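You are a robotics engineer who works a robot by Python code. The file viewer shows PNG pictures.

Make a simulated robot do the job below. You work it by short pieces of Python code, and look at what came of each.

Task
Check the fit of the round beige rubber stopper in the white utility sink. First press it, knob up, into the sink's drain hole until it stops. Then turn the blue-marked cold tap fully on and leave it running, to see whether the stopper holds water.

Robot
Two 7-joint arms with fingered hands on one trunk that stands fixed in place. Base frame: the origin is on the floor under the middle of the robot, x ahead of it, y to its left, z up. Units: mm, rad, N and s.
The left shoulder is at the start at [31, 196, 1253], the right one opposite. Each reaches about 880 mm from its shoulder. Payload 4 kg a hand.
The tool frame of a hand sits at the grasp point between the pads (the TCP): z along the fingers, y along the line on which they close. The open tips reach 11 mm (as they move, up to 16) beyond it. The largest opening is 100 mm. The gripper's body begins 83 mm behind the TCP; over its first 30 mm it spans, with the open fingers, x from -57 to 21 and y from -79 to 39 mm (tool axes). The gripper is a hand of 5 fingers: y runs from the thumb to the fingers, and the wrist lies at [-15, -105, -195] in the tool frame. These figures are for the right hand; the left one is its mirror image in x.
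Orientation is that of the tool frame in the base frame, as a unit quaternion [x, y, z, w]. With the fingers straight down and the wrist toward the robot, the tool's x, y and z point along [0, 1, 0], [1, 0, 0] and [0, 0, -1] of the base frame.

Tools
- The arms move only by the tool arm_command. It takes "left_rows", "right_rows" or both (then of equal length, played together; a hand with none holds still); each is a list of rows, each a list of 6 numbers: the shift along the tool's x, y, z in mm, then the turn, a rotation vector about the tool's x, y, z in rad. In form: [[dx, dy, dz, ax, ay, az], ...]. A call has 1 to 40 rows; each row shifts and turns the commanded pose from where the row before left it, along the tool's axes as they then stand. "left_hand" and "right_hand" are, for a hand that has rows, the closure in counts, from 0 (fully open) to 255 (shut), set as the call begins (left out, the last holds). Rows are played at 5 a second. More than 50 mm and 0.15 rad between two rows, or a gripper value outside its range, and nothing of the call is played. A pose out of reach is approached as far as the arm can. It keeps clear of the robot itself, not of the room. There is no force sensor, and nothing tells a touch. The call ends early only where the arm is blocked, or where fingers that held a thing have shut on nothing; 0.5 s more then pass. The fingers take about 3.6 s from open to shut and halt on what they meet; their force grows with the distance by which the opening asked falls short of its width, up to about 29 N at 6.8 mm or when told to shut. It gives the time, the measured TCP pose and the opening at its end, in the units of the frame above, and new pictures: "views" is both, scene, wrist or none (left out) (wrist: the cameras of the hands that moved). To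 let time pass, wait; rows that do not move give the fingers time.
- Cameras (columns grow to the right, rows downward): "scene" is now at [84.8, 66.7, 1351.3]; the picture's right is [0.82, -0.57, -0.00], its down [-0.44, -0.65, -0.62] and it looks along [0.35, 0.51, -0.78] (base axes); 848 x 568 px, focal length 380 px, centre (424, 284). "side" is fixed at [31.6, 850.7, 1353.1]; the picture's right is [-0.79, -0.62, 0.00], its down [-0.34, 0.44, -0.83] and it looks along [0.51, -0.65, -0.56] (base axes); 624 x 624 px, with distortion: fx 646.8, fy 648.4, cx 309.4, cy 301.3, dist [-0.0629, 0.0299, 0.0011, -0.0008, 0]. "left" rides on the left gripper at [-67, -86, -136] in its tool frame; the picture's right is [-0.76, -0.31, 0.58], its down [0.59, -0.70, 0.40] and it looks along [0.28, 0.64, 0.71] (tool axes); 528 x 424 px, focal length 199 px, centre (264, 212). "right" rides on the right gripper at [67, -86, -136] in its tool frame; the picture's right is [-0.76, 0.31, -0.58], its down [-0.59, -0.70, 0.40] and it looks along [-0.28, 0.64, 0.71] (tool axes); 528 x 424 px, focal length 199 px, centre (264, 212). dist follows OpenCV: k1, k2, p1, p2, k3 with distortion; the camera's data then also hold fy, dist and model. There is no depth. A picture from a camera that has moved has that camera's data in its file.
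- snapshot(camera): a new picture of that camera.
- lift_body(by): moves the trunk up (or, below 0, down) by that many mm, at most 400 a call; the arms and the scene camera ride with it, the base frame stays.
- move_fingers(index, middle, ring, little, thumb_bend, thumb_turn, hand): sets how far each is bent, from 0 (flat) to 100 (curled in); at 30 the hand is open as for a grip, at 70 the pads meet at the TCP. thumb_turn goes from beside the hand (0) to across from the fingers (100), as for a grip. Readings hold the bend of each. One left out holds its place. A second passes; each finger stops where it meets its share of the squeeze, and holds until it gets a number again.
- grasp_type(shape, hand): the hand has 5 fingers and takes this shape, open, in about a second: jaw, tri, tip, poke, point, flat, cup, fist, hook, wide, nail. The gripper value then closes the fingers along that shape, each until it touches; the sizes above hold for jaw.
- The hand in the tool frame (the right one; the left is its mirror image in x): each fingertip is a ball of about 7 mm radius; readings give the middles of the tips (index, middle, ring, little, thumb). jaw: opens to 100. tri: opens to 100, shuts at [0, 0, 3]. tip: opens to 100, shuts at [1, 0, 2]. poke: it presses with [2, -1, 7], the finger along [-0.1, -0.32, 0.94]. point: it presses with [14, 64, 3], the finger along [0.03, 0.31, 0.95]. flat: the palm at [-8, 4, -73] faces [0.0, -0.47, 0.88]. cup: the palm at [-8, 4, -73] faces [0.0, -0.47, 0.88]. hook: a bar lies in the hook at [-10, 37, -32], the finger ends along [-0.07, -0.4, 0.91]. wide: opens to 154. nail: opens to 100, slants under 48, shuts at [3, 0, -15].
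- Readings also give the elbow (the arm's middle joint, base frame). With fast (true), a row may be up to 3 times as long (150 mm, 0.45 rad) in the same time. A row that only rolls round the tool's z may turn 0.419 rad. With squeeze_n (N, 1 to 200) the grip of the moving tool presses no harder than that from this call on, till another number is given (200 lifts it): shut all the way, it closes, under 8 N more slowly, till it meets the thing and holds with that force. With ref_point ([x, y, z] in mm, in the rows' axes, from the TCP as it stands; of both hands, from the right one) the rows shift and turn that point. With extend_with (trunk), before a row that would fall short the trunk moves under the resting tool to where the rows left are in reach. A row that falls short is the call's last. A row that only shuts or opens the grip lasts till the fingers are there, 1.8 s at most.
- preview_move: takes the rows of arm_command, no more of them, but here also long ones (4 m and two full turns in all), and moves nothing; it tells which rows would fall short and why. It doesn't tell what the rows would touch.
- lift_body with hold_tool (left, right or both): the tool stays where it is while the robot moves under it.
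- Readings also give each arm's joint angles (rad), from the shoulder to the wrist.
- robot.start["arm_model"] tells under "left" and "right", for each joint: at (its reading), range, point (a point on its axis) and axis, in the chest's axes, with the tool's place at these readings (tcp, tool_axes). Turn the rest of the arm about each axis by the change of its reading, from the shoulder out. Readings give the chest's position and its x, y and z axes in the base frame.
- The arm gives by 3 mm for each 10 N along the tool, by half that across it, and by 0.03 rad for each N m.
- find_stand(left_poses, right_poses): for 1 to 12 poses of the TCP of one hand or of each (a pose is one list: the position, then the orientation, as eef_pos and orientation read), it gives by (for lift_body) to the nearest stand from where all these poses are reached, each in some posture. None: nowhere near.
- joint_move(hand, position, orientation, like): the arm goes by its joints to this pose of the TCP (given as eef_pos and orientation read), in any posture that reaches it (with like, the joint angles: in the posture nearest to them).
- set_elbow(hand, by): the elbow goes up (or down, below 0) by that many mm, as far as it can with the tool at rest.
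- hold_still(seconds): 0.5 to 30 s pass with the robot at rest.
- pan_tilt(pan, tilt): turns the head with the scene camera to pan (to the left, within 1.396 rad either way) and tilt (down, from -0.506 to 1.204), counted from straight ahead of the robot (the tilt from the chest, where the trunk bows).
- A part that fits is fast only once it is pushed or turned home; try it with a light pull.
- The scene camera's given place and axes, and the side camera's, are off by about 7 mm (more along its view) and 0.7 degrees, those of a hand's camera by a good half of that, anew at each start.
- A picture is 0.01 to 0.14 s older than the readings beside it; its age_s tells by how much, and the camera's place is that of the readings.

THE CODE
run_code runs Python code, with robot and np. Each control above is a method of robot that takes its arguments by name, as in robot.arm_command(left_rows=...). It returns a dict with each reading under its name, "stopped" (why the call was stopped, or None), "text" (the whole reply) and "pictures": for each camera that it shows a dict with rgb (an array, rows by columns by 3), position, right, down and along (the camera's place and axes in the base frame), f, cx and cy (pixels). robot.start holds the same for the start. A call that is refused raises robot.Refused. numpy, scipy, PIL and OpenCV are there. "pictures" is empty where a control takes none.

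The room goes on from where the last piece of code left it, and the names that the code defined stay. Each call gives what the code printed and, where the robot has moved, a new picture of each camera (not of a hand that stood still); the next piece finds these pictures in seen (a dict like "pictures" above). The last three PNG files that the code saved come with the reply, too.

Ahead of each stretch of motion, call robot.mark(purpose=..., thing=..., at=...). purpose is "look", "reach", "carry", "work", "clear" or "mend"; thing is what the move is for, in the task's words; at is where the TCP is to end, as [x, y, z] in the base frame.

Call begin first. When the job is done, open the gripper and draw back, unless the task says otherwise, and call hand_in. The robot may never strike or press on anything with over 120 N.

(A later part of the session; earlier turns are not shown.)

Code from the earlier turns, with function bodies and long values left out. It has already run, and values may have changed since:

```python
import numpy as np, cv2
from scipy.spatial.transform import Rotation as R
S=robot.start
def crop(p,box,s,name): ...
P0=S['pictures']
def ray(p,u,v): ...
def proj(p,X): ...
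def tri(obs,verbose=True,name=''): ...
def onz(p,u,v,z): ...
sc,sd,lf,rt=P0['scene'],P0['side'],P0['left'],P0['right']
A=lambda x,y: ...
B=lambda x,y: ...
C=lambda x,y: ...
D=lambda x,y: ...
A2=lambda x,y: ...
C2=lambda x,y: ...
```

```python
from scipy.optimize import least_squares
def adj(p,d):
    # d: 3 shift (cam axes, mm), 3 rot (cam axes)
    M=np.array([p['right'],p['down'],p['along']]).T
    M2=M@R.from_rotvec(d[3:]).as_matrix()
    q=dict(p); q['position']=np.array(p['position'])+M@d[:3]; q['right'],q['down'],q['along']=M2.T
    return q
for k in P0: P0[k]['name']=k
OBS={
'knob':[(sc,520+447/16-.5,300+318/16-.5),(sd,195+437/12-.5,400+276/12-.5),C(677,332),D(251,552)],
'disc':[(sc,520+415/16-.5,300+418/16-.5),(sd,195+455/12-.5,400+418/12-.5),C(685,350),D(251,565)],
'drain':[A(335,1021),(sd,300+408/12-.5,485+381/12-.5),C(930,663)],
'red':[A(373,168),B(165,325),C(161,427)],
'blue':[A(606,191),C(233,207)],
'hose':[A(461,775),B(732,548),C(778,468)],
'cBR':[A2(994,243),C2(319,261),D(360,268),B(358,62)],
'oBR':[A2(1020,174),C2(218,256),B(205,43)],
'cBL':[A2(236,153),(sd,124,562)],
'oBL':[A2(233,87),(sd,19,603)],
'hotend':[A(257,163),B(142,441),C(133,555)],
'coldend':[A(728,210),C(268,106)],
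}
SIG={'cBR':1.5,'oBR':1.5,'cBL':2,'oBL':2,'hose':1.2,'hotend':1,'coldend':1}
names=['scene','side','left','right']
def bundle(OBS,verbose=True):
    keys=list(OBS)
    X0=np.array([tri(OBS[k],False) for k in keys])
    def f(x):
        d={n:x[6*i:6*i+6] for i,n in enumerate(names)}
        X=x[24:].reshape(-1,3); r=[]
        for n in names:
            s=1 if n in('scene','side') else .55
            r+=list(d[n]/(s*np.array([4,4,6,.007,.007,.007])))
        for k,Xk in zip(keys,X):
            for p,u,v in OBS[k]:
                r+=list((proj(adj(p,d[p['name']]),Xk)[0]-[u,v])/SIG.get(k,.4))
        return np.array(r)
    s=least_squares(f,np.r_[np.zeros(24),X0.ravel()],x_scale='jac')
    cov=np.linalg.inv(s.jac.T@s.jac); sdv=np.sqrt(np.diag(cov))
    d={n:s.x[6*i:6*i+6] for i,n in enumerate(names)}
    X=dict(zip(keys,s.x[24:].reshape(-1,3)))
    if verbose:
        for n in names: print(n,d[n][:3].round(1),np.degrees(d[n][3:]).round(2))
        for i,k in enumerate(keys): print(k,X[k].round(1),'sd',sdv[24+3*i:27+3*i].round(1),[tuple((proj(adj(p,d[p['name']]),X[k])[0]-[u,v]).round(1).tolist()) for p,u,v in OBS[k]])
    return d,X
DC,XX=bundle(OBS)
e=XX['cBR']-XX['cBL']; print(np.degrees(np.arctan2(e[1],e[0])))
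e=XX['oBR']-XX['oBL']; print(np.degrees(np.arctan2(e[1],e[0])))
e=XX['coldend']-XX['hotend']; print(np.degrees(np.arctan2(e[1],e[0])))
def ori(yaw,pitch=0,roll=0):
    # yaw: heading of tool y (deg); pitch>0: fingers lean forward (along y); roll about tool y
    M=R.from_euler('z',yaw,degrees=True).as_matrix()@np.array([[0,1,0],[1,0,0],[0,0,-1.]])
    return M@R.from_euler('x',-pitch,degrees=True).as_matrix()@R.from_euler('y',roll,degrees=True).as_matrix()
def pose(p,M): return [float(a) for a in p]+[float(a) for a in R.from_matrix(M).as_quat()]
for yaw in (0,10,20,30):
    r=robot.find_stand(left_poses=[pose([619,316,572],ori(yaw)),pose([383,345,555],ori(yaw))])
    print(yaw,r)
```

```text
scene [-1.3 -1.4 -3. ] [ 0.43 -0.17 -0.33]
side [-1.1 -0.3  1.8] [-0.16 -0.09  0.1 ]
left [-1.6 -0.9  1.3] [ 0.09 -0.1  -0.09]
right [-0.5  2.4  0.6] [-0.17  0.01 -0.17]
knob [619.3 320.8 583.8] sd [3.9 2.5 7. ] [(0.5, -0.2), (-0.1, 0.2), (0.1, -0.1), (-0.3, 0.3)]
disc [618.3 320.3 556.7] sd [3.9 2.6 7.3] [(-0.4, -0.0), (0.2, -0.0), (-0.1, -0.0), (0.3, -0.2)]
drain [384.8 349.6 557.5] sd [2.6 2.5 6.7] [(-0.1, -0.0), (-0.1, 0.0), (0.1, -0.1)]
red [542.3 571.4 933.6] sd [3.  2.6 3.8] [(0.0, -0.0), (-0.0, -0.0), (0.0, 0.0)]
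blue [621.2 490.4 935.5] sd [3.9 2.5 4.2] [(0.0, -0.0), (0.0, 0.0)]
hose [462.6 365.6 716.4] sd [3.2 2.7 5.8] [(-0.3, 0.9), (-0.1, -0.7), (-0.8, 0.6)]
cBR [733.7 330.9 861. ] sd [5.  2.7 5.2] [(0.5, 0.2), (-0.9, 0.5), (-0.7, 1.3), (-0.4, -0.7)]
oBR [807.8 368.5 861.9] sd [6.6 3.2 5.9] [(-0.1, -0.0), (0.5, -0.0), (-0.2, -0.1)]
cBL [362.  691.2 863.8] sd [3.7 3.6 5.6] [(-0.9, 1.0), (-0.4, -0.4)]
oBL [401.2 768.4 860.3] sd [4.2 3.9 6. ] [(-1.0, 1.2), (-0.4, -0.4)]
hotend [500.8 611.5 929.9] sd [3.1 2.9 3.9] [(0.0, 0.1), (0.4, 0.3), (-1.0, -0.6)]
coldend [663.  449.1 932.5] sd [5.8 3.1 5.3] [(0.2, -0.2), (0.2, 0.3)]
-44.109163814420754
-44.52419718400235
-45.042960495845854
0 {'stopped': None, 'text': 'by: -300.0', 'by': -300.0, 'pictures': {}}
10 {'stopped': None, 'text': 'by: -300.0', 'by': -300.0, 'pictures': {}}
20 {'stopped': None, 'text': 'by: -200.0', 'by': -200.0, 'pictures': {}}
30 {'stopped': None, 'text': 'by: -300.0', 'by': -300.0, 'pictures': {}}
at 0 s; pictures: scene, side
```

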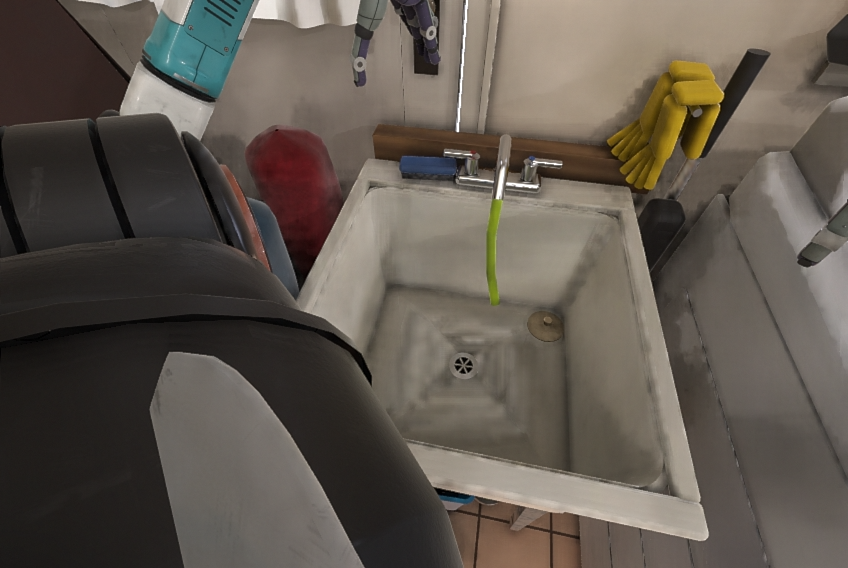

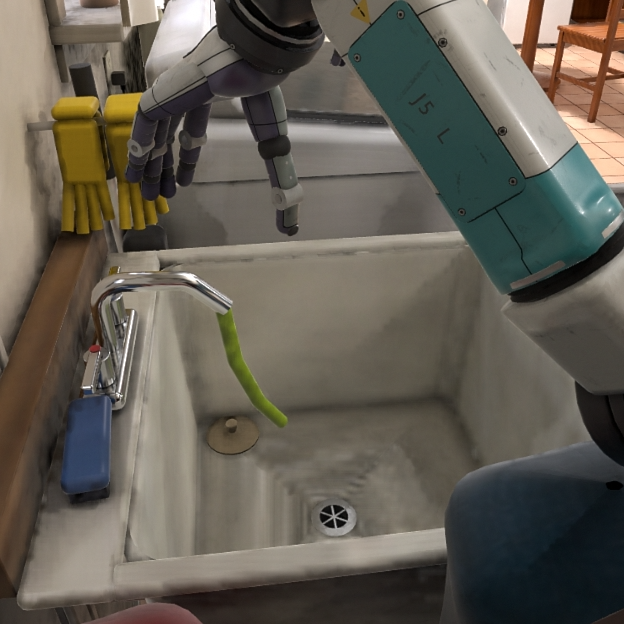

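```python
AM=S['arm_model']
def fk(q,hand='left',cp=None,ca=None):
    m=AM[hand]; cp=np.array(S['chest position'] if cp is None else cp); ca=np.array(S['chest axes'] if ca is None else ca).T
    Rm=np.eye(3); t=np.zeros(3); pts=[]; axs=[]
    for i in range(7):
        p=np.array(m['point'][i]); a=np.array(m['axis'][i]); a=a/np.linalg.norm(a)
        pts.append(Rm@p+t); axs.append(Rm@a)
        Ri=R.from_rotvec(a*(q[i]-m['at'][i])).as_matrix()
        t=t+Rm@(p-Ri@p); Rm=Rm@Ri
    tcp=Rm@np.array(m['tcp'])+t; T=Rm@np.array(m['tool_axes']).T
    return ca@tcp+cp, ca@T, np.array(pts)@ca.T+cp, np.array(axs)@ca.T
def chest(by,dx=0,pitch=2.1):
    return np.array(S['chest position'])+[dx,0,by], R.from_euler('y',pitch,degrees=True).as_matrix().T
def ik(p,M,q0,hand='left',cp=None,ca=None,w=1.0):
    lo,hi=np.array(AM[hand]['range']).T
    def f(q):
        t,T,_,_=fk(q,hand,cp,ca)
        return np.r_[t-p,300*R.from_matrix(T@M.T).as_rotvec(),w*(q-q0)]
    s=least_squares(f,np.clip(q0,lo+.03,hi-.03),bounds=(lo+.02,hi-.02))
    return s.x,np.linalg.norm(s.fun[:6])
ang=np.radians(45.5); nB=np.array([np.cos(ang),np.sin(ang),0]); nR=np.array([np.sin(ang),-np.cos(ang),0])
O=XX['drain']*[1,1,0]
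def sk(X): X=np.array(X)-O; return np.stack([X@nR,X@nB,X[...,2]],-1)
def bs(r,b,z): return O+r*nR+b*nB+[0,0,z]
CAM={n:adj(P0[n],DC[n]) for n in names}
for k in XX: print(k,sk(XX[k]).round(0))
def fix(o): return (CAM[o[0]['name']],o[1],o[2])
for n,o in dict(inFR=A2(1140,1097),inF=A2(345,928),outFR=A2(1252,1226),outF=A2(440,1070),inL=A2(70,545),outL=A2(22,510),rimR=A2(1060,700),rimB=A2(640,215)).items():
    print(n,sk(onz(*fix(o),861)).round(0))
for n,o in dict(bR1=A2(826,700),bR2=A2(838,1000),bR3=C2(800,517),bR4=D(342,780),bR5=(sd,360,407),bB1=A2(500,488),bB2=D(100,518),bB3=C2(385,790),bB4=B(468,800),bF=D(180,1100),bF2=(sd,468,445)).items():
    print(n,sk(onz(*fix(o),553)).round(0))
for n,ob in dict(spend=[A(471,358),B(560,207),C(522,327)],h1=[A(449,490),B(585,362),C(578,406)],h2=[A(445,660),B(655,485),C(683,458)],sp1=[A(490,225),B(447,125),C(385,265)],sp2=[A(503,125),B(240,125),C(185,262)]).items():
    X=tri([fix(o) for o in ob],False); XX[n]=X; print(n,X.round(0),sk(X).round(0))
print('shoulder',sk([31,196,1253]),'origin',sk([0,0,0]))
def rows_to(p0,M0,wps,step=40,astep=0.12):
    rows=[]
    for p1,M1 in wps:
        p1=np.array(p1,float); rv=R.from_matrix(M0.T@M1).as_rotvec()
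        n=int(max(1,np.ceil(np.linalg.norm(p1-p0)/step),np.ceil(np.linalg.norm(rv)/astep)))
        pa,Ma=p0,M0
        for i in range(1,n+1):
            pb=p0+(p1-p0)*i/n; Mb=M0@R.from_rotvec(rv*i/n).as_matrix()
            rows.append([float(a) for a in np.r_[Ma.T@(pb-pa),R.from_matrix(Ma.T@Mb).as_rotvec()]]); pa,Ma=pb,Mb
        p0,M0=p1,M1
    return rows
pL=np.array(S['left_eef_pos']); ML=R.from_quat(S['left_orientation']).as_matrix()
r=robot.preview_move(left_rows=rows_to(pL,ML,[(bs(40,-20,1050),ori(20)),(bs(100,0,900),ori(22))]))
print(r)
```

```text
knob [187. 144. 584.]
disc [187. 143. 557.]
drain [  0.   0. 557.]
red [-43. 269. 934.]
blue [ 70. 266. 936.]
hose [ 44.  66. 716.]
cBR [262. 231. 861.]
oBR [289. 310. 862.]
cBL [-256.  228.  864.]
oBL [-282.  310.  860.]
hotend [-101.  268.  930.]
coldend [129. 266. 933.]
inFR [ 247. -278.  861.]
inF [ -67. -272.  861.]
outFR [ 278. -315.  861.]
outF [ -19. -318.  861.]
inL [-250. -108.  861.]
outL [-284.  -91.  861.]
rimR [ 246. -108.  861.]
rimB [ 30. 218. 861.]
bR1 [232.  50. 553.]
bR2 [ 229. -170.  553.]
bR3 [231. -37. 553.]
bR4 [231. -66. 553.]
bR5 [228. -84. 553.]
bB1 [-43. 210. 553.]
bB2 [ 96. 200. 553.]
bB3 [-31. 204. 553.]
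bB4 [ 48. 203. 553.]
bF [ 121. -242.  553.]
bF2 [ 114. -246.  553.]
spend [483. 432. 933.] [ 12. 128. 933.]
h1 [481. 429. 858.] [ 13. 124. 858.]
h2 [472. 400. 772.] [ 27.  97. 772.]
sp1 [511. 459. 974.] [ 13. 166. 974.]
sp2 [566. 514. 979.] [ 14. 244. 979.]
shoulder [-144.66327128 -357.50927406 1253.        ] origin [ -29.3958194  -519.03454929    0.        ]
{'stopped': None, 'text': 'every row is in reach\nleft fingertips at the last pose, as now bent (base frame): [[509.0, 294.0, 900.0], [505.0, 311.0, 896.0], [499.0, 327.0, 900.0], [490.0, 339.0, 921.0], [402.0, 258.0, 897.0]]', 'every row is in reach': '', 'left fingertips at the last pose, as now bent (base frame)': [[509.0, 294.0, 900.0], [505.0, 311.0, 896.0], [499.0, 327.0, 900.0], [490.0, 339.0, 921.0], [402.0, 258.0, 897.0]], 'pictures': {}}
at 0 s; pictures: scene, side
```

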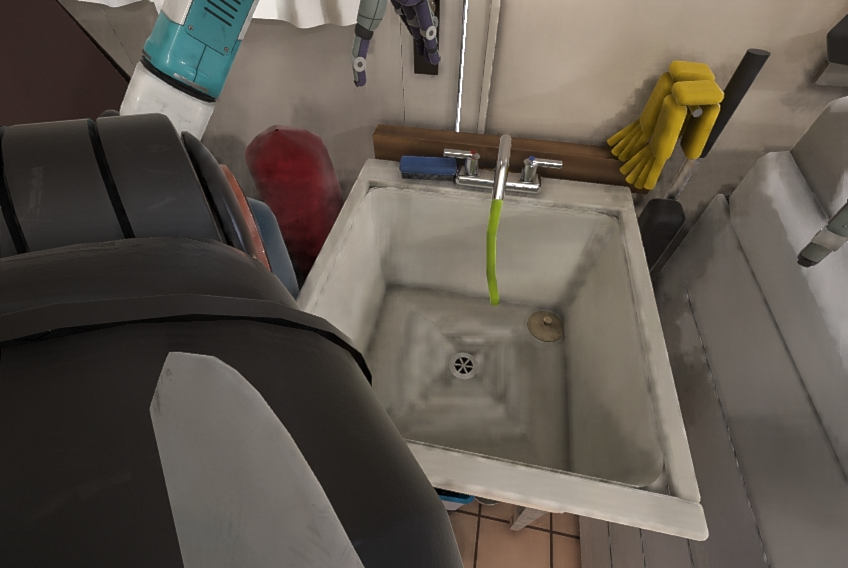

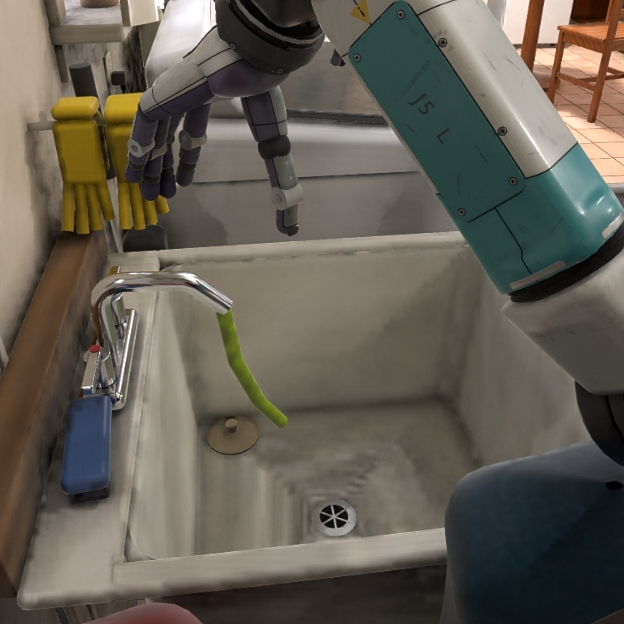

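```python
def seg(a,b,n=12): return np.array(a)+np.linspace(0,1,n)[:,None]*(np.array(b)-np.array(a))
HOSE=np.vstack([seg(XX[a],XX[b]) for a,b in [('hose','h2'),('h2','h1'),('h1','spend'),('spend','sp1'),('sp1','sp2')]]+[seg(XX['sp2'],bs(14,268,950)),seg(bs(14,268,950),bs(14,268,870))])
def dsink(X):
    s=sk(np.atleast_2d(X)); r,b,z=s.T; t=np.clip((z-553)/308,0,1)
    d=np.minimum.reduce([231+15*t-r,231+15*t+r,203+15*t-b,243+27*t+b])
    h=np.maximum(z-862,0)
    return np.where(h>0,np.hypot(np.maximum(d,0),h),d)
def dhose(X):
    X=np.atleast_2d(X); return np.linalg.norm(X[:,None]-HOSE[None],axis=2).min(1)-10
def handpts(t,T,half=25):
    L={'cam':([[-67,-86,-136],[-72,-98,-150]],28),
       'fing':([[-6,half+7,0],[11,half+7,3],[28,half+7,0],[43,half+7,-15],[-12,half+25,-40],[48,half+20,-50]],9),
       'knuck':([[-12,35,-80],[47,30,-80],[-10,0,-115],[45,0,-115]],12),
       'thumb':([[0,-half-7,3],[0,-half-22,-40],[-5,-55,-90]],12),
       'base':([[15,-50,-130],[15,-75,-160]],42)}
    return {k:(np.array(v)@T.T+t,r) for k,(v,r) in L.items()}
def clear(q,cp,ca,half=25):
    t,T,P,Ax=fk(q,'left',cp,ca)
    parts=handpts(t,T,half)
    parts['wrist']=(seg(P[5],P[6],4),45); parts['fore']=(np.vstack([seg(P[4],P[5]),seg(P[3],P[4],4)]),48); parts['upper']=(np.vstack([seg(P[2],P[3]),seg(P[1],P[2],4)]),58)
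    return {k:(int(dsink(v).min()-r),int(dhose(v).min()-r)) for k,(v,r) in parts.items()},P
rng=np.random.default_rng(0)
def family(p,M,cp,ca,n=25):
    out=[]; lo,hi=np.array(AM['left']['range']).T
    for i in range(n):
        q,e=ik(p,M,rng.uniform(lo,hi),'left',cp,ca,w=.05)
        if e<1: out.append(q)
    return sorted(out,key=lambda q:fk(q,'left',cp,ca)[2][3][2])
for by in (-150,-220):
  cp,ca=chest(by)
  for nm,p,M in [('knob',XX['knob']-[0,0,10],ori(22)),('drain',XX['drain']+[0,0,15],ori(22))]:
    print('==',by,nm)
    for q in family(p,M,cp,ca,14):
        c,P=clear(q,cp,ca); print(q.round(2),'elb',sk(P[3]).round(0),{k:c[k] for k in('wrist','fore','upper')})
    print(c)
```

```text
== -150 knob
[ 0.63  0.55 -0.77  1.08 -2.84  0.86 -2.23] elb [-124. -109.  865.] {'wrist': (49, 44), 'fore': (61, 23), 'upper': (54, 199)}
[ 0.67  0.58 -0.85  1.08  0.33 -0.85  0.96] elb [-126. -102.  873.] {'wrist': (49, 44), 'fore': (61, 22), 'upper': (62, 195)}
[ 0.69  0.6  -0.9   1.08  0.35 -0.84  0.99] elb [-127.  -98.  877.] {'wrist': (49, 44), 'fore': (61, 22), 'upper': (62, 193)}
[ 0.74  0.62 -1.01  1.08 -2.75  0.82 -2.08] elb [-127.  -88.  888.] {'wrist': (49, 44), 'fore': (61, 22), 'upper': (63, 187)}
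[ 1.05  0.68 -1.67  1.08 -2.57  0.69 -1.72] elb [-108.  -51.  950.] {'wrist': (49, 44), 'fore': (61, 26), 'upper': (105, 147)}
[ 1.13  0.67 -1.83  1.08 -2.53  0.66 -1.63] elb [-99. -45. 964.] {'wrist': (49, 44), 'fore': (61, 28), 'upper': (121, 140)}
[ 1.36  0.57 -2.34  1.08  0.7  -0.51  1.84] elb [ -56.  -38. 1009.] {'wrist': (49, 44), 'fore': (61, 38), 'upper': (153, 126)}
[ 1.43 -0.13  2.55  1.08 -0.52 -0.26 -1.83] elb [ 111. -143. 1018.] {'wrist': (49, 44), 'fore': (61, 43), 'upper': (136, 232)}
[ 1.43 -0.13  2.55  1.08 -0.52 -0.26 -1.83] elb [ 111. -143. 1018.] {'wrist': (49, 44), 'fore': (61, 43), 'upper': (136, 232)}
{'cam': (-3, 134), 'fing': (-6, 184), 'knuck': (5, 120), 'thumb': (45, 116), 'base': (42, 50), 'wrist': (49, 44), 'fore': (61, 43), 'upper': (136, 232)}
== -150 drain
[-0.13 -0.11  0.49  1.88  0.06 -1.05 -0.13] elb [-149. -395.  760.] {'wrist': (126, 98), 'fore': (-181, 134), 'upper': (-191, 433)}
[ 0.07 -0.36  0.79  1.88  0.03 -1.06 -0.52] elb [ -51. -409.  775.] {'wrist': (126, 98), 'fore': (-194, 134), 'upper': (-204, 419)}
[-0.27  0.51 -0.02  1.88  0.09 -0.99  0.68] elb [-307. -281.  808.] {'wrist': (126, 98), 'fore': (-111, 134), 'upper': (-121, 434)}
[ 1.41  1.01 -2.53  1.88 -0.   -0.92  2.35] elb [-207.  -24. 1040.] {'wrist': (126, 98), 'fore': (68, 134), 'upper': (123, 219)}
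{'cam': (111, 134), 'fing': (136, 88), 'knuck': (149, 55), 'thumb': (188, 121), 'base': (153, 80), 'wrist': (126, 98), 'fore': (68, 134), 'upper': (123, 219)}
== -220 knob
[ 0.48  0.15  0.09  1.31 -0.07 -1.14  0.28] elb [ -61. -198.  739.] {'wrist': (49, 44), 'fore': (13, 30), 'upper': (-52, 217)}
[ 0.9   0.78 -1.22  1.31  0.52 -0.94  1.17] elb [-150.  -54.  869.] {'wrist': (49, 44), 'fore': (47, 12), 'upper': (37, 173)}
[ 0.95  0.79 -1.29  1.31  0.54 -0.93  1.21] elb [-149.  -50.  877.] {'wrist': (49, 44), 'fore': (50, 13), 'upper': (40, 170)}
[ 1.26  0.79 -1.83  1.31  0.67 -0.79  1.47] elb [-126.  -27.  937.] {'wrist': (49, 44), 'fore': (61, 17), 'upper': (82, 139)}
[ 1.43  0.74 -2.12  1.31 -2.42  0.7  -1.52] elb [-105.  -21.  968.] {'wrist': (49, 44), 'fore': (61, 22), 'upper': (98, 124)}
[ 1.47 -0.34  2.2   1.31  2.37  0.48  1.85] elb [ 151. -194.  968.] {'wrist': (49, 44), 'fore': (40, 43), 'upper': (69, 284)}
[ 1.58 -0.24  2.43  1.31 -0.71 -0.38 -1.57] elb [ 140. -166.  999.] {'wrist': (49, 44), 'fore': (51, 43), 'upper': (98, 258)}
[ 1.62  0.59 -2.55  1.31 -2.37  0.54 -1.22] elb [ -58.  -25. 1012.] {'wrist': (49, 44), 'fore': (61, 37), 'upper': (112, 117)}
[ 1.62 -0.18  2.55  1.31  2.51  0.32  1.38] elb [ 130. -151. 1013.] {'wrist': (49, 44), 'fore': (56, 43), 'upper': (108, 244)}
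[ 1.62 -0.18  2.55  1.31  2.51  0.32  1.38] elb [ 130. -151. 1013.] {'wrist': (49, 44), 'fore': (56, 43), 'upper': (108, 244)}
{'cam': (-3, 134), 'fing': (-6, 184), 'knuck': (5, 120), 'thumb': (45, 116), 'base': (42, 50), 'wrist': (49, 44), 'fore': (56, 43), 'upper': (108, 244)}
== -220 drain
[-0.17  0.04  0.38  2.08  0.08 -1.26  0.06] elb [-192. -368.  691.] {'wrist': (126, 98), 'fore': (-160, 134), 'upper': (-170, 423)}
[ 0.11 -0.38  0.77  2.08 -0.03 -1.28 -0.51] elb [ -37. -403.  709.] {'wrist': (126, 98), 'fore': (-193, 134), 'upper': (-203, 406)}
[-0.17  1.05 -0.37  2.08  0.2  -1.09  1.24] elb [-356. -155.  850.] {'wrist': (126, 98), 'fore': (-158, 134), 'upper': (-168, 391)}
[ 1.    1.31 -1.8   2.08  0.16 -0.99  1.82] elb [-307.  -62.  960.] {'wrist': (126, 98), 'fore': (-16, 134), 'upper': (40, 304)}
[ 1.48 -0.38  2.37  2.08 -0.2  -1.08 -1.99] elb [ 160. -210.  969.] {'wrist': (126, 98), 'fore': (62, 134), 'upper': (64, 301)}
[ 1.27  1.28 -2.12  2.08  0.15 -0.98  1.92] elb [-292.  -51.  977.] {'wrist': (126, 98), 'fore': (0, 134), 'upper': (57, 287)}
[ 1.28  1.28 -2.13  2.08  0.15 -0.98  1.92] elb [-291.  -51.  978.] {'wrist': (126, 98), 'fore': (0, 134), 'upper': (57, 286)}
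[ 1.44  1.24 -2.33  2.08  0.14 -0.97  2.01] elb [-278.  -42.  990.] {'wrist': (126, 98), 'fore': (12, 134), 'upper': (70, 273)}
[ 1.61  1.17 -2.55  2.08  0.12 -0.95  2.13] elb [-256.  -32. 1008.] {'wrist': (126, 98), 'fore': (32, 134), 'upper': (87, 253)}
{'cam': (111, 134), 'fing': (136, 88), 'knuck': (149, 55), 'thumb': (188, 121), 'base': (153, 80), 'wrist': (126, 98), 'fore': (32, 134), 'upper': (87, 253)}
at 0 s; pictures: none, as the robot has not moved
```

```python
print(sk(tri([fix((sc,768,153)),fix((rt,226,99))],name='washer back left top')))
print(sk(tri([fix((sc,722,195)),fix((rt,202,124))],name='washer back left low')))
print(sk(tri([fix((sc,650,188)),fix((rt,136,116)),fix(C2(312,155)),fix((sd,165,209))],name='glove tip')))
print(sk(tri([fix((sc,608,142)),fix((rt,84,44)),fix(C2(108,262)),fix((sd,67,231))],name='glove tip2')))
print('right tips',sk(np.array(S['right_fingertips'])@R.from_quat(S['right_orientation']).as_matrix().T+S['right_eef_pos']).round(0))
for z in (700,660,620,590,572,555):
    print(z,robot.find_stand(left_poses=[pose([619,320,z],ori(14))])['by'],robot.find_stand(left_poses=[pose([385,350,z],ori(14))])['by'])
q0=np.array(S['left_joint angles'])
cp,ca=chest(0)
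for tgt in (bs(110,-10,950),bs(120,0,900)):
  print('target',tgt.round(0))
  for q in family(tgt,ori(14),cp,ca,24):
    if q[5]<0:
        c,P=clear(q,cp,ca); print(q.round(2),'elb',P[3].round(0),sk(P[3]).round(0))
```

```text
washer back left top [ 827.5  203.6 1020.6] [array([1.1, 0.5]), array([-0.7, -0.6])]
[ 418.10359176  206.17072019 1020.58353545]
washer back left low [848.  225.6 917.1] [array([0.2, 0.1]), array([-0.1, -0.1])]
[417.31993683 236.18433145 917.12602161]
glove tip [735.3 304.3 930.6] [array([-0.1,  0.3]), array([-0. , -2.4]), array([ 1. , -0.8]), array([0.4, 2. ])]
[281.80936753 213.4110323  930.63572207]
glove tip2 [783.7 439.  938.5] [array([0.3, 0.2]), array([-0.1, -1.2]), array([0.3, 0.4]), array([0.2, 0. ])]
[221.90817298 343.38045347 938.46399703]
right tips [[ 345.  -54. 1118.]
 [ 359.  -65. 1114.]
 [ 371.  -77. 1118.]
 [ 379.  -91. 1139.]
 [ 269. -138. 1115.]]
700 -200.0 0.0
660 -200.0 0.0
620 -200.0 0.0
590 -200.0 -100.0
572 -300.0 -100.0
555 -300.0 -100.0
target [456. 265. 950.]
[ 0.26 -0.1   0.26  2.24 -0.13 -1.78 -0.11] elb [136. 170. 925.] [ -52. -302.  925.]
[ 0.2   0.33  0.01  2.24  0.16 -1.78  0.36] elb [115. 307. 937.] [-162. -220.  937.]
[ 0.32 -0.28  0.38  2.24 -0.25 -1.75 -0.31] elb [152. 112. 941.] [   0. -332.  941.]
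[ 0.21  0.53 -0.11  2.24  0.28 -1.73  0.58] elb [113. 367. 965.] [-205. -178.  965.]
[ 0.22  0.59 -0.15  2.24  0.32 -1.71  0.64] elb [114. 384. 976.] [-217. -165.  976.]
[ 0.24  0.68 -0.21  2.24  0.37 -1.68  0.73] elb [116. 406. 993.] [-232. -148.  993.]
[ 0.26  0.72 -0.24  2.24  0.39 -1.66  0.77] elb [ 117.  416. 1002.] [-238. -140. 1002.]
[ 0.58  1.09 -0.74  2.24  0.57 -1.45  1.17] elb [ 140.  491. 1113.] [-274.  -70. 1113.]
[ 1.39  1.22 -1.7   2.24  0.65 -1.24  1.48] elb [ 173.  508. 1218.] [-262.  -36. 1218.]
[-1.13  2.06  0.72  2.24  0.66 -1.06  1.74] elb [ 204.  490. 1301.] [-227.  -27. 1301.]
[-0.8   2.55  0.15  2.24  0.5  -0.74  2.35] elb [ 264.  385. 1422.] [-111.  -60. 1422.]
[-0.8   2.55  0.15  2.24  0.5  -0.74  2.35] elb [ 264.  385. 1422.] [-111.  -60. 1422.]
target [470. 265. 900.]
[ 0.14  0.34 -0.03  2.13  0.14 -1.6   0.4 ] elb [ 96. 311. 934.] [-179. -230.  934.]
[ 0.18  0.61 -0.22  2.13  0.27 -1.54  0.68] elb [101. 386. 974.] [-228. -173.  974.]
[ 0.27  0.81 -0.41  2.13  0.37 -1.47  0.89] elb [ 114.  435. 1019.] [-253. -129. 1019.]
[ 0.64  1.08 -0.94  2.13  0.49 -1.32  1.24] elb [ 149.  488. 1112.] [-265.  -67. 1112.]
[ 0.64  1.08 -0.94  2.13  0.49 -1.32  1.24] elb [ 149.  488. 1112.] [-265.  -67. 1112.]
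[ 1.62  1.11 -2.11  2.13  0.55 -1.08  1.67] elb [ 208.  491. 1239.] [-225.  -23. 1239.]
[-0.99  2.55  0.21  2.13  0.41 -0.76  2.4 ] elb [ 292.  383. 1377.] [ -90.  -41. 1377.]
at 0 s; pictures: scene, side
```

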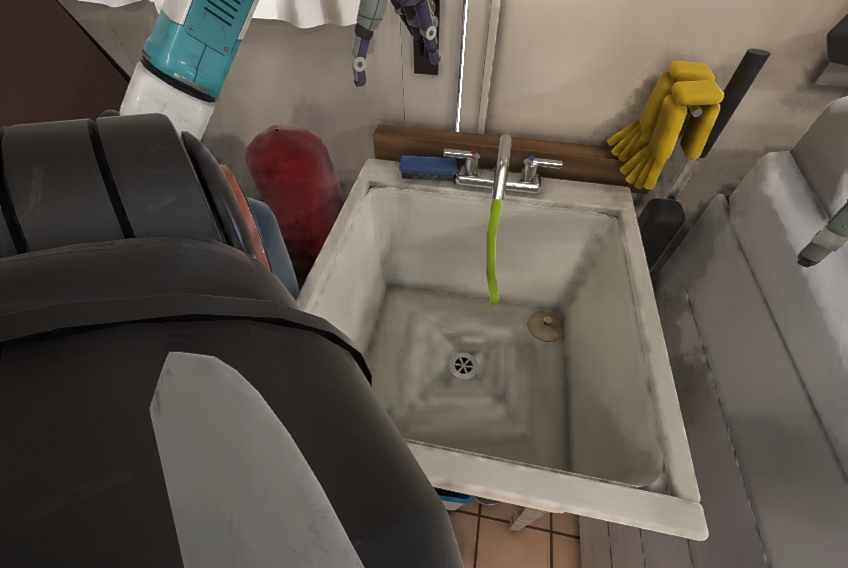

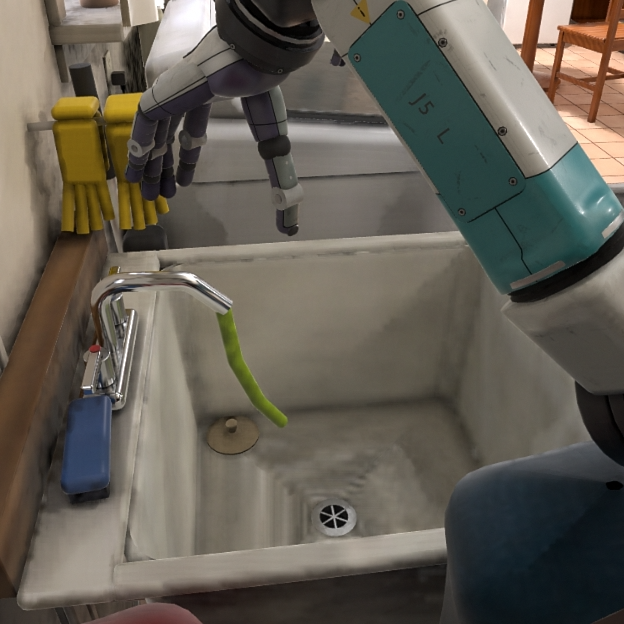

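```python
for tg in ([619,320,750],[619,320,700],[619,320,660],[619,320,620],[619,320,572],[385,350,570],[385,350,520]):
    r=robot.preview_move(left_rows=rows_to(pL,ML,[(bs(40,-20,1050),ori(10)),(bs(120,0,900),ori(14)),(tg,ori(14))],step=30))
    print(tg,r['text'].split('left fingertips')[0])
qt,e=ik(bs(120,0,900),ori(14),np.array([1.62,1.11,-2.11,2.13,0.55,-1.08,1.67]),'left',cp,ca)
for s in np.linspace(0,1,11):
    q=q0+(qt-q0)*s; t,T,P,_=fk(q); c,_=clear(q,cp,ca,50)
    print(round(s,1),t.round(0),sk(t).round(0),'elb',P[3].round(0),'z',T[:,2].round(2),min(v[0] for v in c.values()),min(v[1] for v in c.values()))
```

```text
[619, 320, 750] every row is in reach

[619, 320, 700] every row is in reach

[619, 320, 660] every row is in reach

[619, 320, 620] every row is in reach

[619, 320, 572] left hand would fall short: row 27, 28 (row 27: the arm is stretched; short by 4.0 mm and 0.0 rad; the last pose is in reach with the trunk moved by -100.0 mm; with extend_with the robot looks for a place from which the rows are in reach)

[385, 350, 570] every row is in reach

[385, 350, 520] every row is in reach

0.0 [ 357.  535. 1140.] [-150.  113. 1140.] elb [  24.  512. 1115.] z [-0. -0. -1.] 195 185
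0.1 [ 405.  490. 1113.] [ -84.  114. 1113.] elb [  55.  509. 1111.] z [-0.02 -0.05 -1.  ] 191 130
0.2 [ 445.  440. 1090.] [ -20.  107. 1090.] elb [  85.  506. 1111.] z [-0.04 -0.08 -1.  ] 191 91
0.3 [ 477.  390. 1069.] [  37.   93. 1069.] elb [ 113.  502. 1116.] z [-0.04 -0.09 -1.  ] 196 80
0.4 [ 499.  342. 1048.] [  87.   74. 1048.] elb [ 138.  498. 1125.] z [-0.04 -0.09 -1.  ] 190 95
0.5 [ 511.  300. 1027.] [ 125.   53. 1027.] elb [ 160.  494. 1138.] z [-0.03 -0.08 -1.  ] 172 116
0.6 [ 516.  268. 1003.] [ 151.   33. 1003.] elb [ 179.  491. 1154.] z [-0.02 -0.06 -1.  ] 141 136
0.7 [513. 247. 978.] [163.  17. 978.] elb [ 193.  490. 1173.] z [-0.01 -0.04 -1.  ] 114 145
0.8 [504. 240. 951.] [162.   5. 951.] elb [ 203.  489. 1194.] z [ 0.   -0.03 -1.  ] 91 140
0.9 [490. 246. 925.] [148.  -0. 925.] elb [ 208.  489. 1216.] z [ 0.01 -0.01 -1.  ] 79 124
1.0 [470. 265. 900.] [120.  -0. 900.] elb [ 208.  491. 1239.] z [ 0. -0. -1.] 89 94
at 0 s; pictures: scene, side
```

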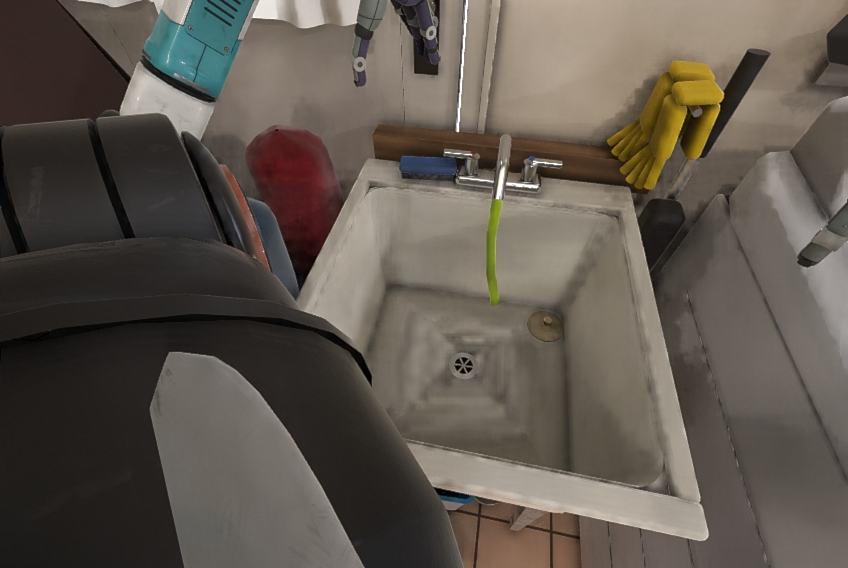

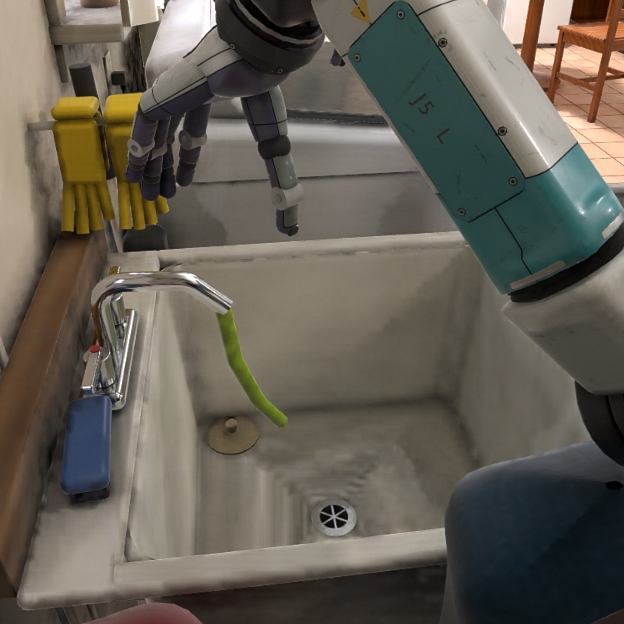

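```python
LOG=[]
def show(r,tag=''):
    global last
    last=r
    p=np.array(r['left_eef_pos']); M=R.from_quat(r['left_orientation']).as_matrix()
    print(tag,'t',r['clock'],'stop',r['stopped'],'pos',p.round(1),'sk',sk(p).round(0),'yaw',np.degrees(np.arctan2(M[1,1],M[0,1])).round(1),'z',M[:,2].round(3),'w',r['left_grip_width'])
    print('   q',r['left_joint angles'],'elbow',sk(r['left_elbow']).round(0),'chest',r['chest position'],r['chest axes'][0],'R',r['right_eef_pos'])
    print('   bend',r['left_bend'],'tips',r['left_fingertips'])
    LOG.append(r)
robot.mark(purpose='reach',thing='rubber stopper',at=[619,320,575])
r=robot.joint_move(hand='left',position=[float(a) for a in bs(125,10,900)],orientation=pose([0,0,0],ori(14))[3:],like=[float(a) for a in qt]); show(r)
r=robot.grasp_type(shape='tri',hand='left'); show(r)
print(r['text'])
```

```text
t 5.5 stop None pos [482.3 268.7 899.2] sk [126.  11. 899.] yaw 13.6 z [-0.001 -0.002 -1.   ] w 99.9
   q [1.555, 1.112, -2.019, 2.091, 0.572, -1.075, 1.609] elbow [-228.  -22. 1231.] chest [11.9, 0.1, 1252.6] [0.9993, -0.0002, -0.0366] R [538.8, 62.1, 1118.4]
   bend [30.0, 30.0, 30.0, 30.0, 30.0, 98.0] tips [[-6.0, 54.3, -0.4], [10.3, 56.7, 3.6], [27.8, 58.1, -0.5], [42.9, 53.8, -20.6], [0.3, -58.4, 3.2]]
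 t 6.4 stop None pos [482.2 268.7 899.2] sk [126.  11. 899.] yaw 13.6 z [-0.002  0.001 -1.   ] w 99.9
   q [1.553, 1.112, -2.019, 2.091, 0.572, -1.075, 1.609] elbow [-226.  -24. 1229.] chest [11.8, 0.0, 1252.6] [0.9993, -0.0003, -0.0366] R [538.7, 62.1, 1118.3]
   bend [31.0, 30.0, 91.0, 91.0, 29.0, 98.0] tips [[-8.7, 55.0, -0.4], [8.9, 56.4, 4.4], [24.3, -15.7, -36.1], [34.6, -13.1, -39.8], [0.3, -58.4, 3.2]]
clock: 6.4
left_eef_pos: [482.2, 268.7, 899.2]
left_orientation: [0.618, 0.786, 0.0, -0.001]
left_grip_width: 99.9
left_shape: tri
left_bend: [31.0, 30.0, 91.0, 91.0, 29.0, 98.0]
left_fingertips: [[-8.7, 55.0, -0.4], [8.9, 56.4, 4.4], [24.3, -15.7, -36.1], [34.6, -13.1, -39.8], [0.3, -58.4, 3.2]]
left_joint angles: [1.553, 1.112, -2.019, 2.091, 0.572, -1.075, 1.609]
left_elbow: [207.2, 490.8, 1229.0]
right_eef_pos: [538.7, 62.1, 1118.3]
right_orientation: [0.706, 0.708, 0.0, 0.0]
right_grip_width: 99.8
right_shape: jaw
right_bend: [30.0, 30.0, 30.0, 30.0, 30.0, 98.0]
right_fingertips: [[6.6, 55.0, 0.7], [-10.6, 57.3, 4.1], [-28.0, 57.5, 0.5], [-43.3, 53.4, -20.5], [0.0, -58.5, 3.0]]
right_joint angles: [1.841, 0.281, -1.67, 1.735, -1.998, 1.433, -1.639]
right_elbow: [362.5, -260.8, 1328.2]
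trunk travel left (down, up): [-450.0, 296.0]
chest position: [11.8, 0.0, 1252.6]
chest axes: [[0.9993, -0.0003, -0.0366], [0.0003, 1.0, -0.0001], [0.0366, 0.0001, 0.9993]]
head pan, tilt: [0.969, 0.901]
at 6 s; pictures: scene, left, side
```

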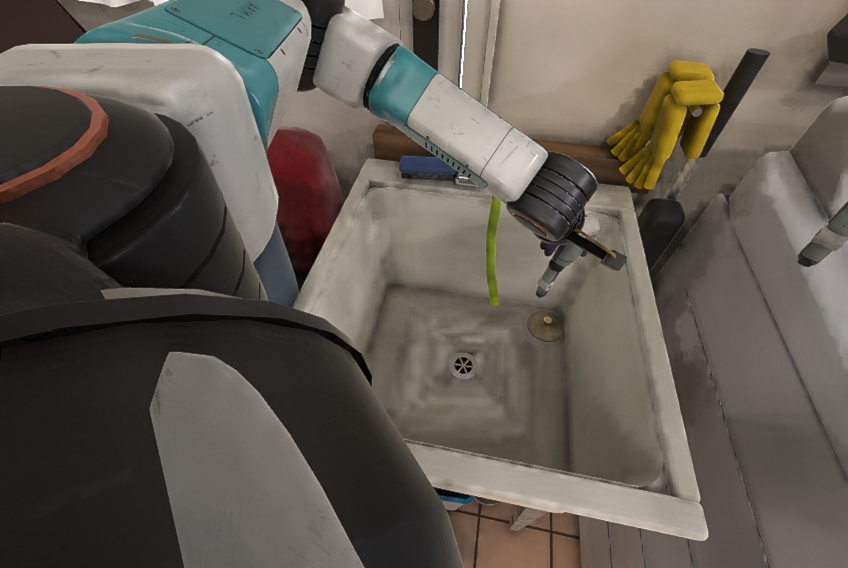

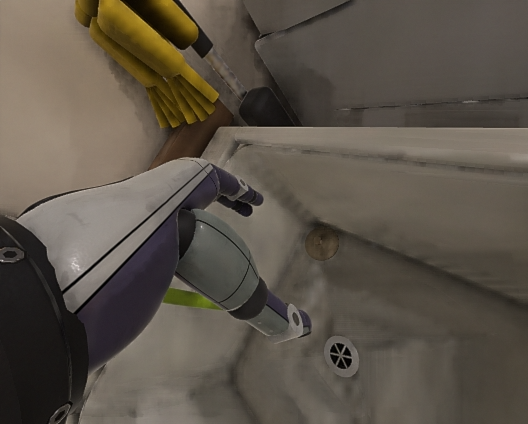

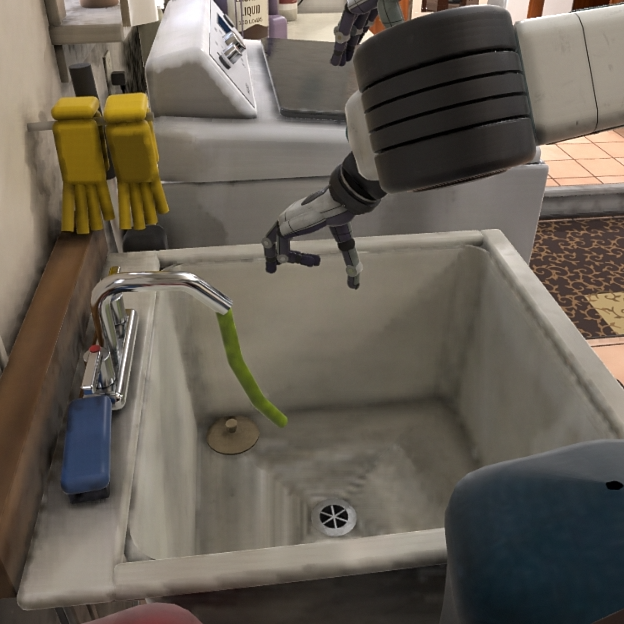

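```python
def keep():
    d={}
    for k,v in seen.items():
        v=dict(v); v['name']=k; d[k]=v
    return d
P1=keep()
def onplane(p,u,v,n,c):
    o,d=ray(p,u,v); return o+d*((c-(o-O)@n)/(d@n))
# washer seam line: intersect at assumed r
for rr in (390,418,440):
    print(rr,'side',[sk(onplane(CAM['side'],u,v,nR,rr)).round(0) for u,v in [(170,181),(330,175),(545,164)]],'scene',[sk(onplane(CAM['scene'],u,v,nR,rr)).round(0) for u,v in [(729,205),(780,322),(845,462)]],'right',[sk(onplane(CAM['right'],u,v,nR,rr)).round(0) for u,v in [(207,140),(225,280),(243,420)]])
crop(P1['scene'],(480,130,660,330),5,'a.png')
crop(P1['left'],(220,160,380,390),5,'b.png')
crop(P1['side'],(240,130,420,310),5,'c.png')
```

```text
390 side [array([390., 212., 932.]), array([390., -49., 927.]), array([ 390., -427.,  928.])] scene [array([390., 165., 948.]), array([390., -63., 939.]), array([ 390., -235.,  937.])] right [array([390., 152., 961.]), array([ 390., -113.,  877.]), array([ 390., -371.,  795.])]
418 side [array([418., 215., 920.]), array([418., -54., 915.]), array([ 418., -442.,  916.])] scene [array([418., 205., 920.]), array([418., -39., 911.]), array([ 418., -222.,  908.])] right [array([418., 191., 917.]), array([ 418., -113.,  820.]), array([ 418., -410.,  726.])]
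440 side [array([440., 217., 910.]), array([440., -57., 905.]), array([ 440., -454.,  907.])] scene [array([440., 236., 898.]), array([440., -20., 888.]), array([ 440., -213.,  886.])] right [array([440., 222., 883.]), array([ 440., -113.,  776.]), array([ 440., -441.,  672.])]
at 6 s; pictures: a.png, b.png, c.png
```

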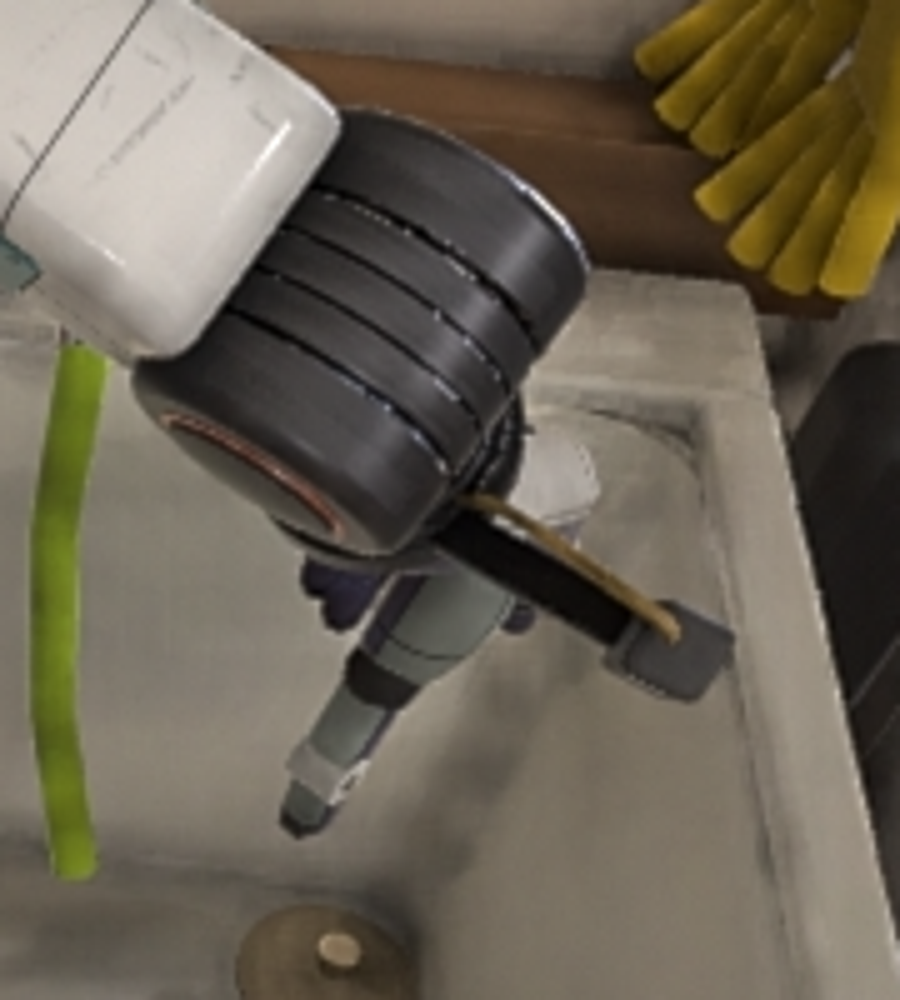

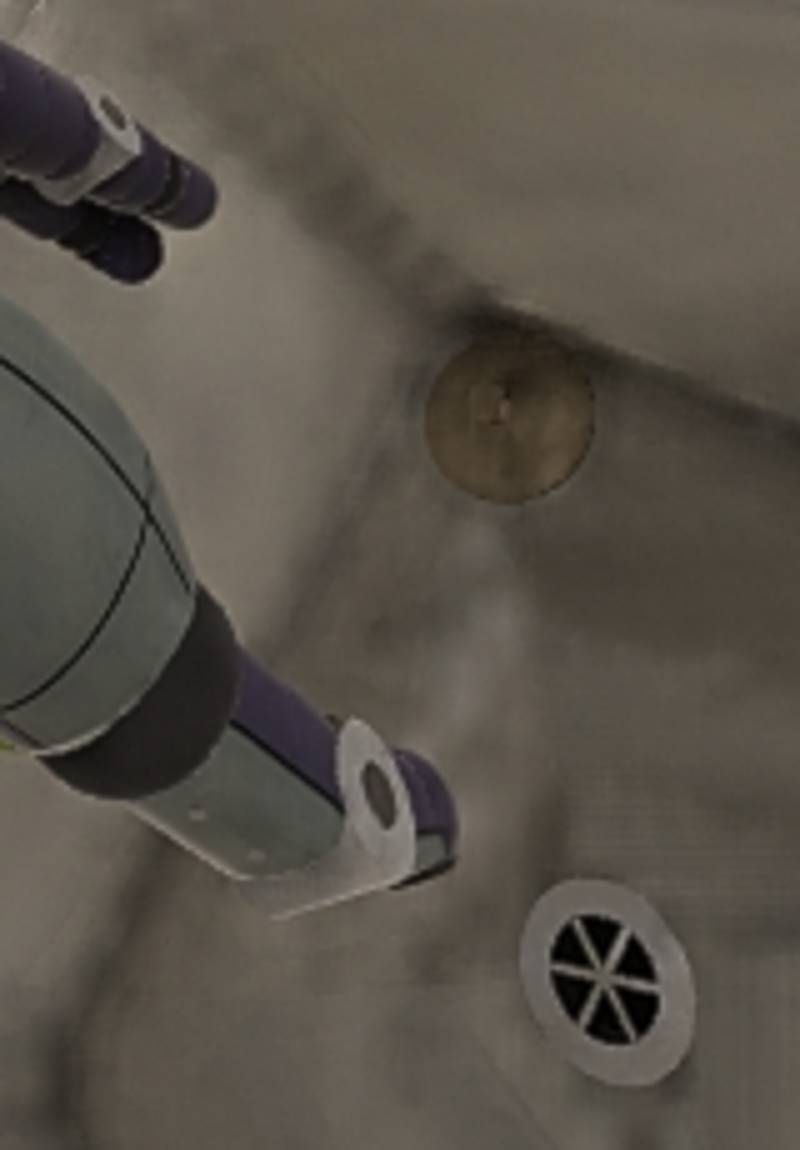

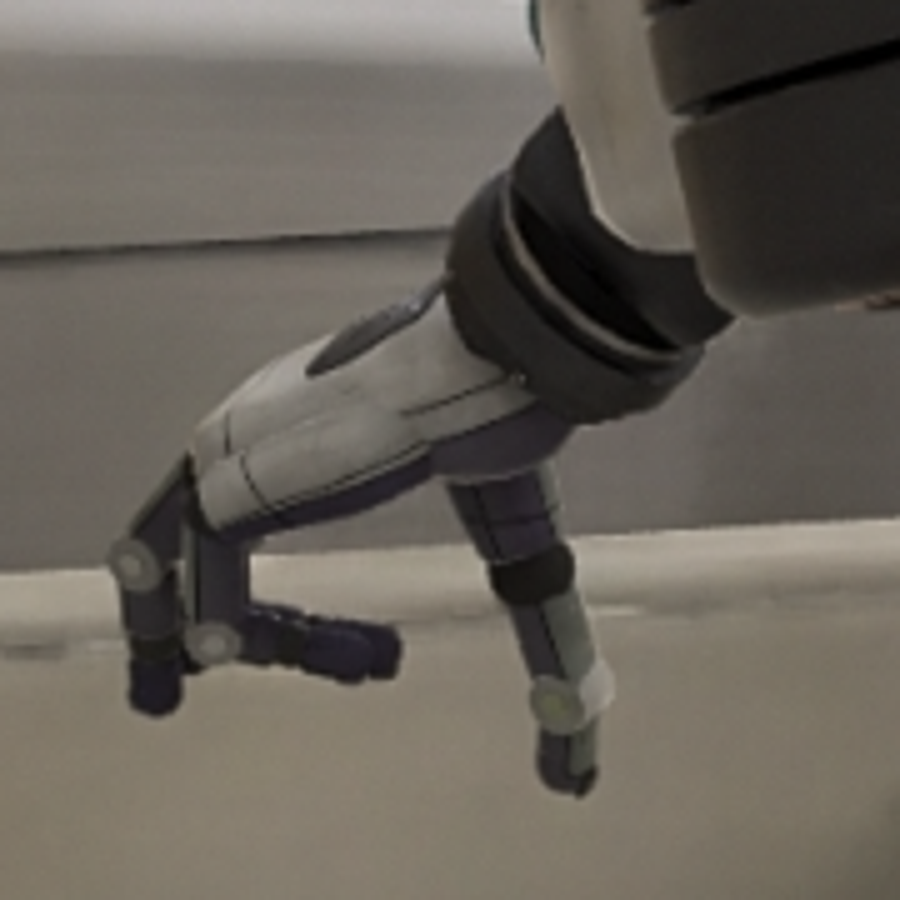

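```python
r=robot.lift_body(by=-110); show(r)
```

```text
t 8.3 stop None pos [480.  270.9 790.7] sk [123.  11. 791.] yaw 13.8 z [-0.     0.003 -1.   ] w 99.9
   q [0.826, 1.145, -1.107, 2.15, 0.508, -1.271, 1.309] elbow [-258.  -45. 1028.] chest [27.3, 0.7, 1143.0] [0.9957, 0.0016, -0.0927] R [536.8, 61.9, 1009.8]
   bend [31.0, 30.0, 94.0, 95.0, 29.0, 98.0] tips [[-8.7, 55.0, -0.4], [8.9, 56.4, 4.4], [23.4, -17.6, -41.1], [33.3, -16.2, -47.9], [0.3, -58.4, 3.2]]
at 8 s; pictures: scene, right, left, side
```

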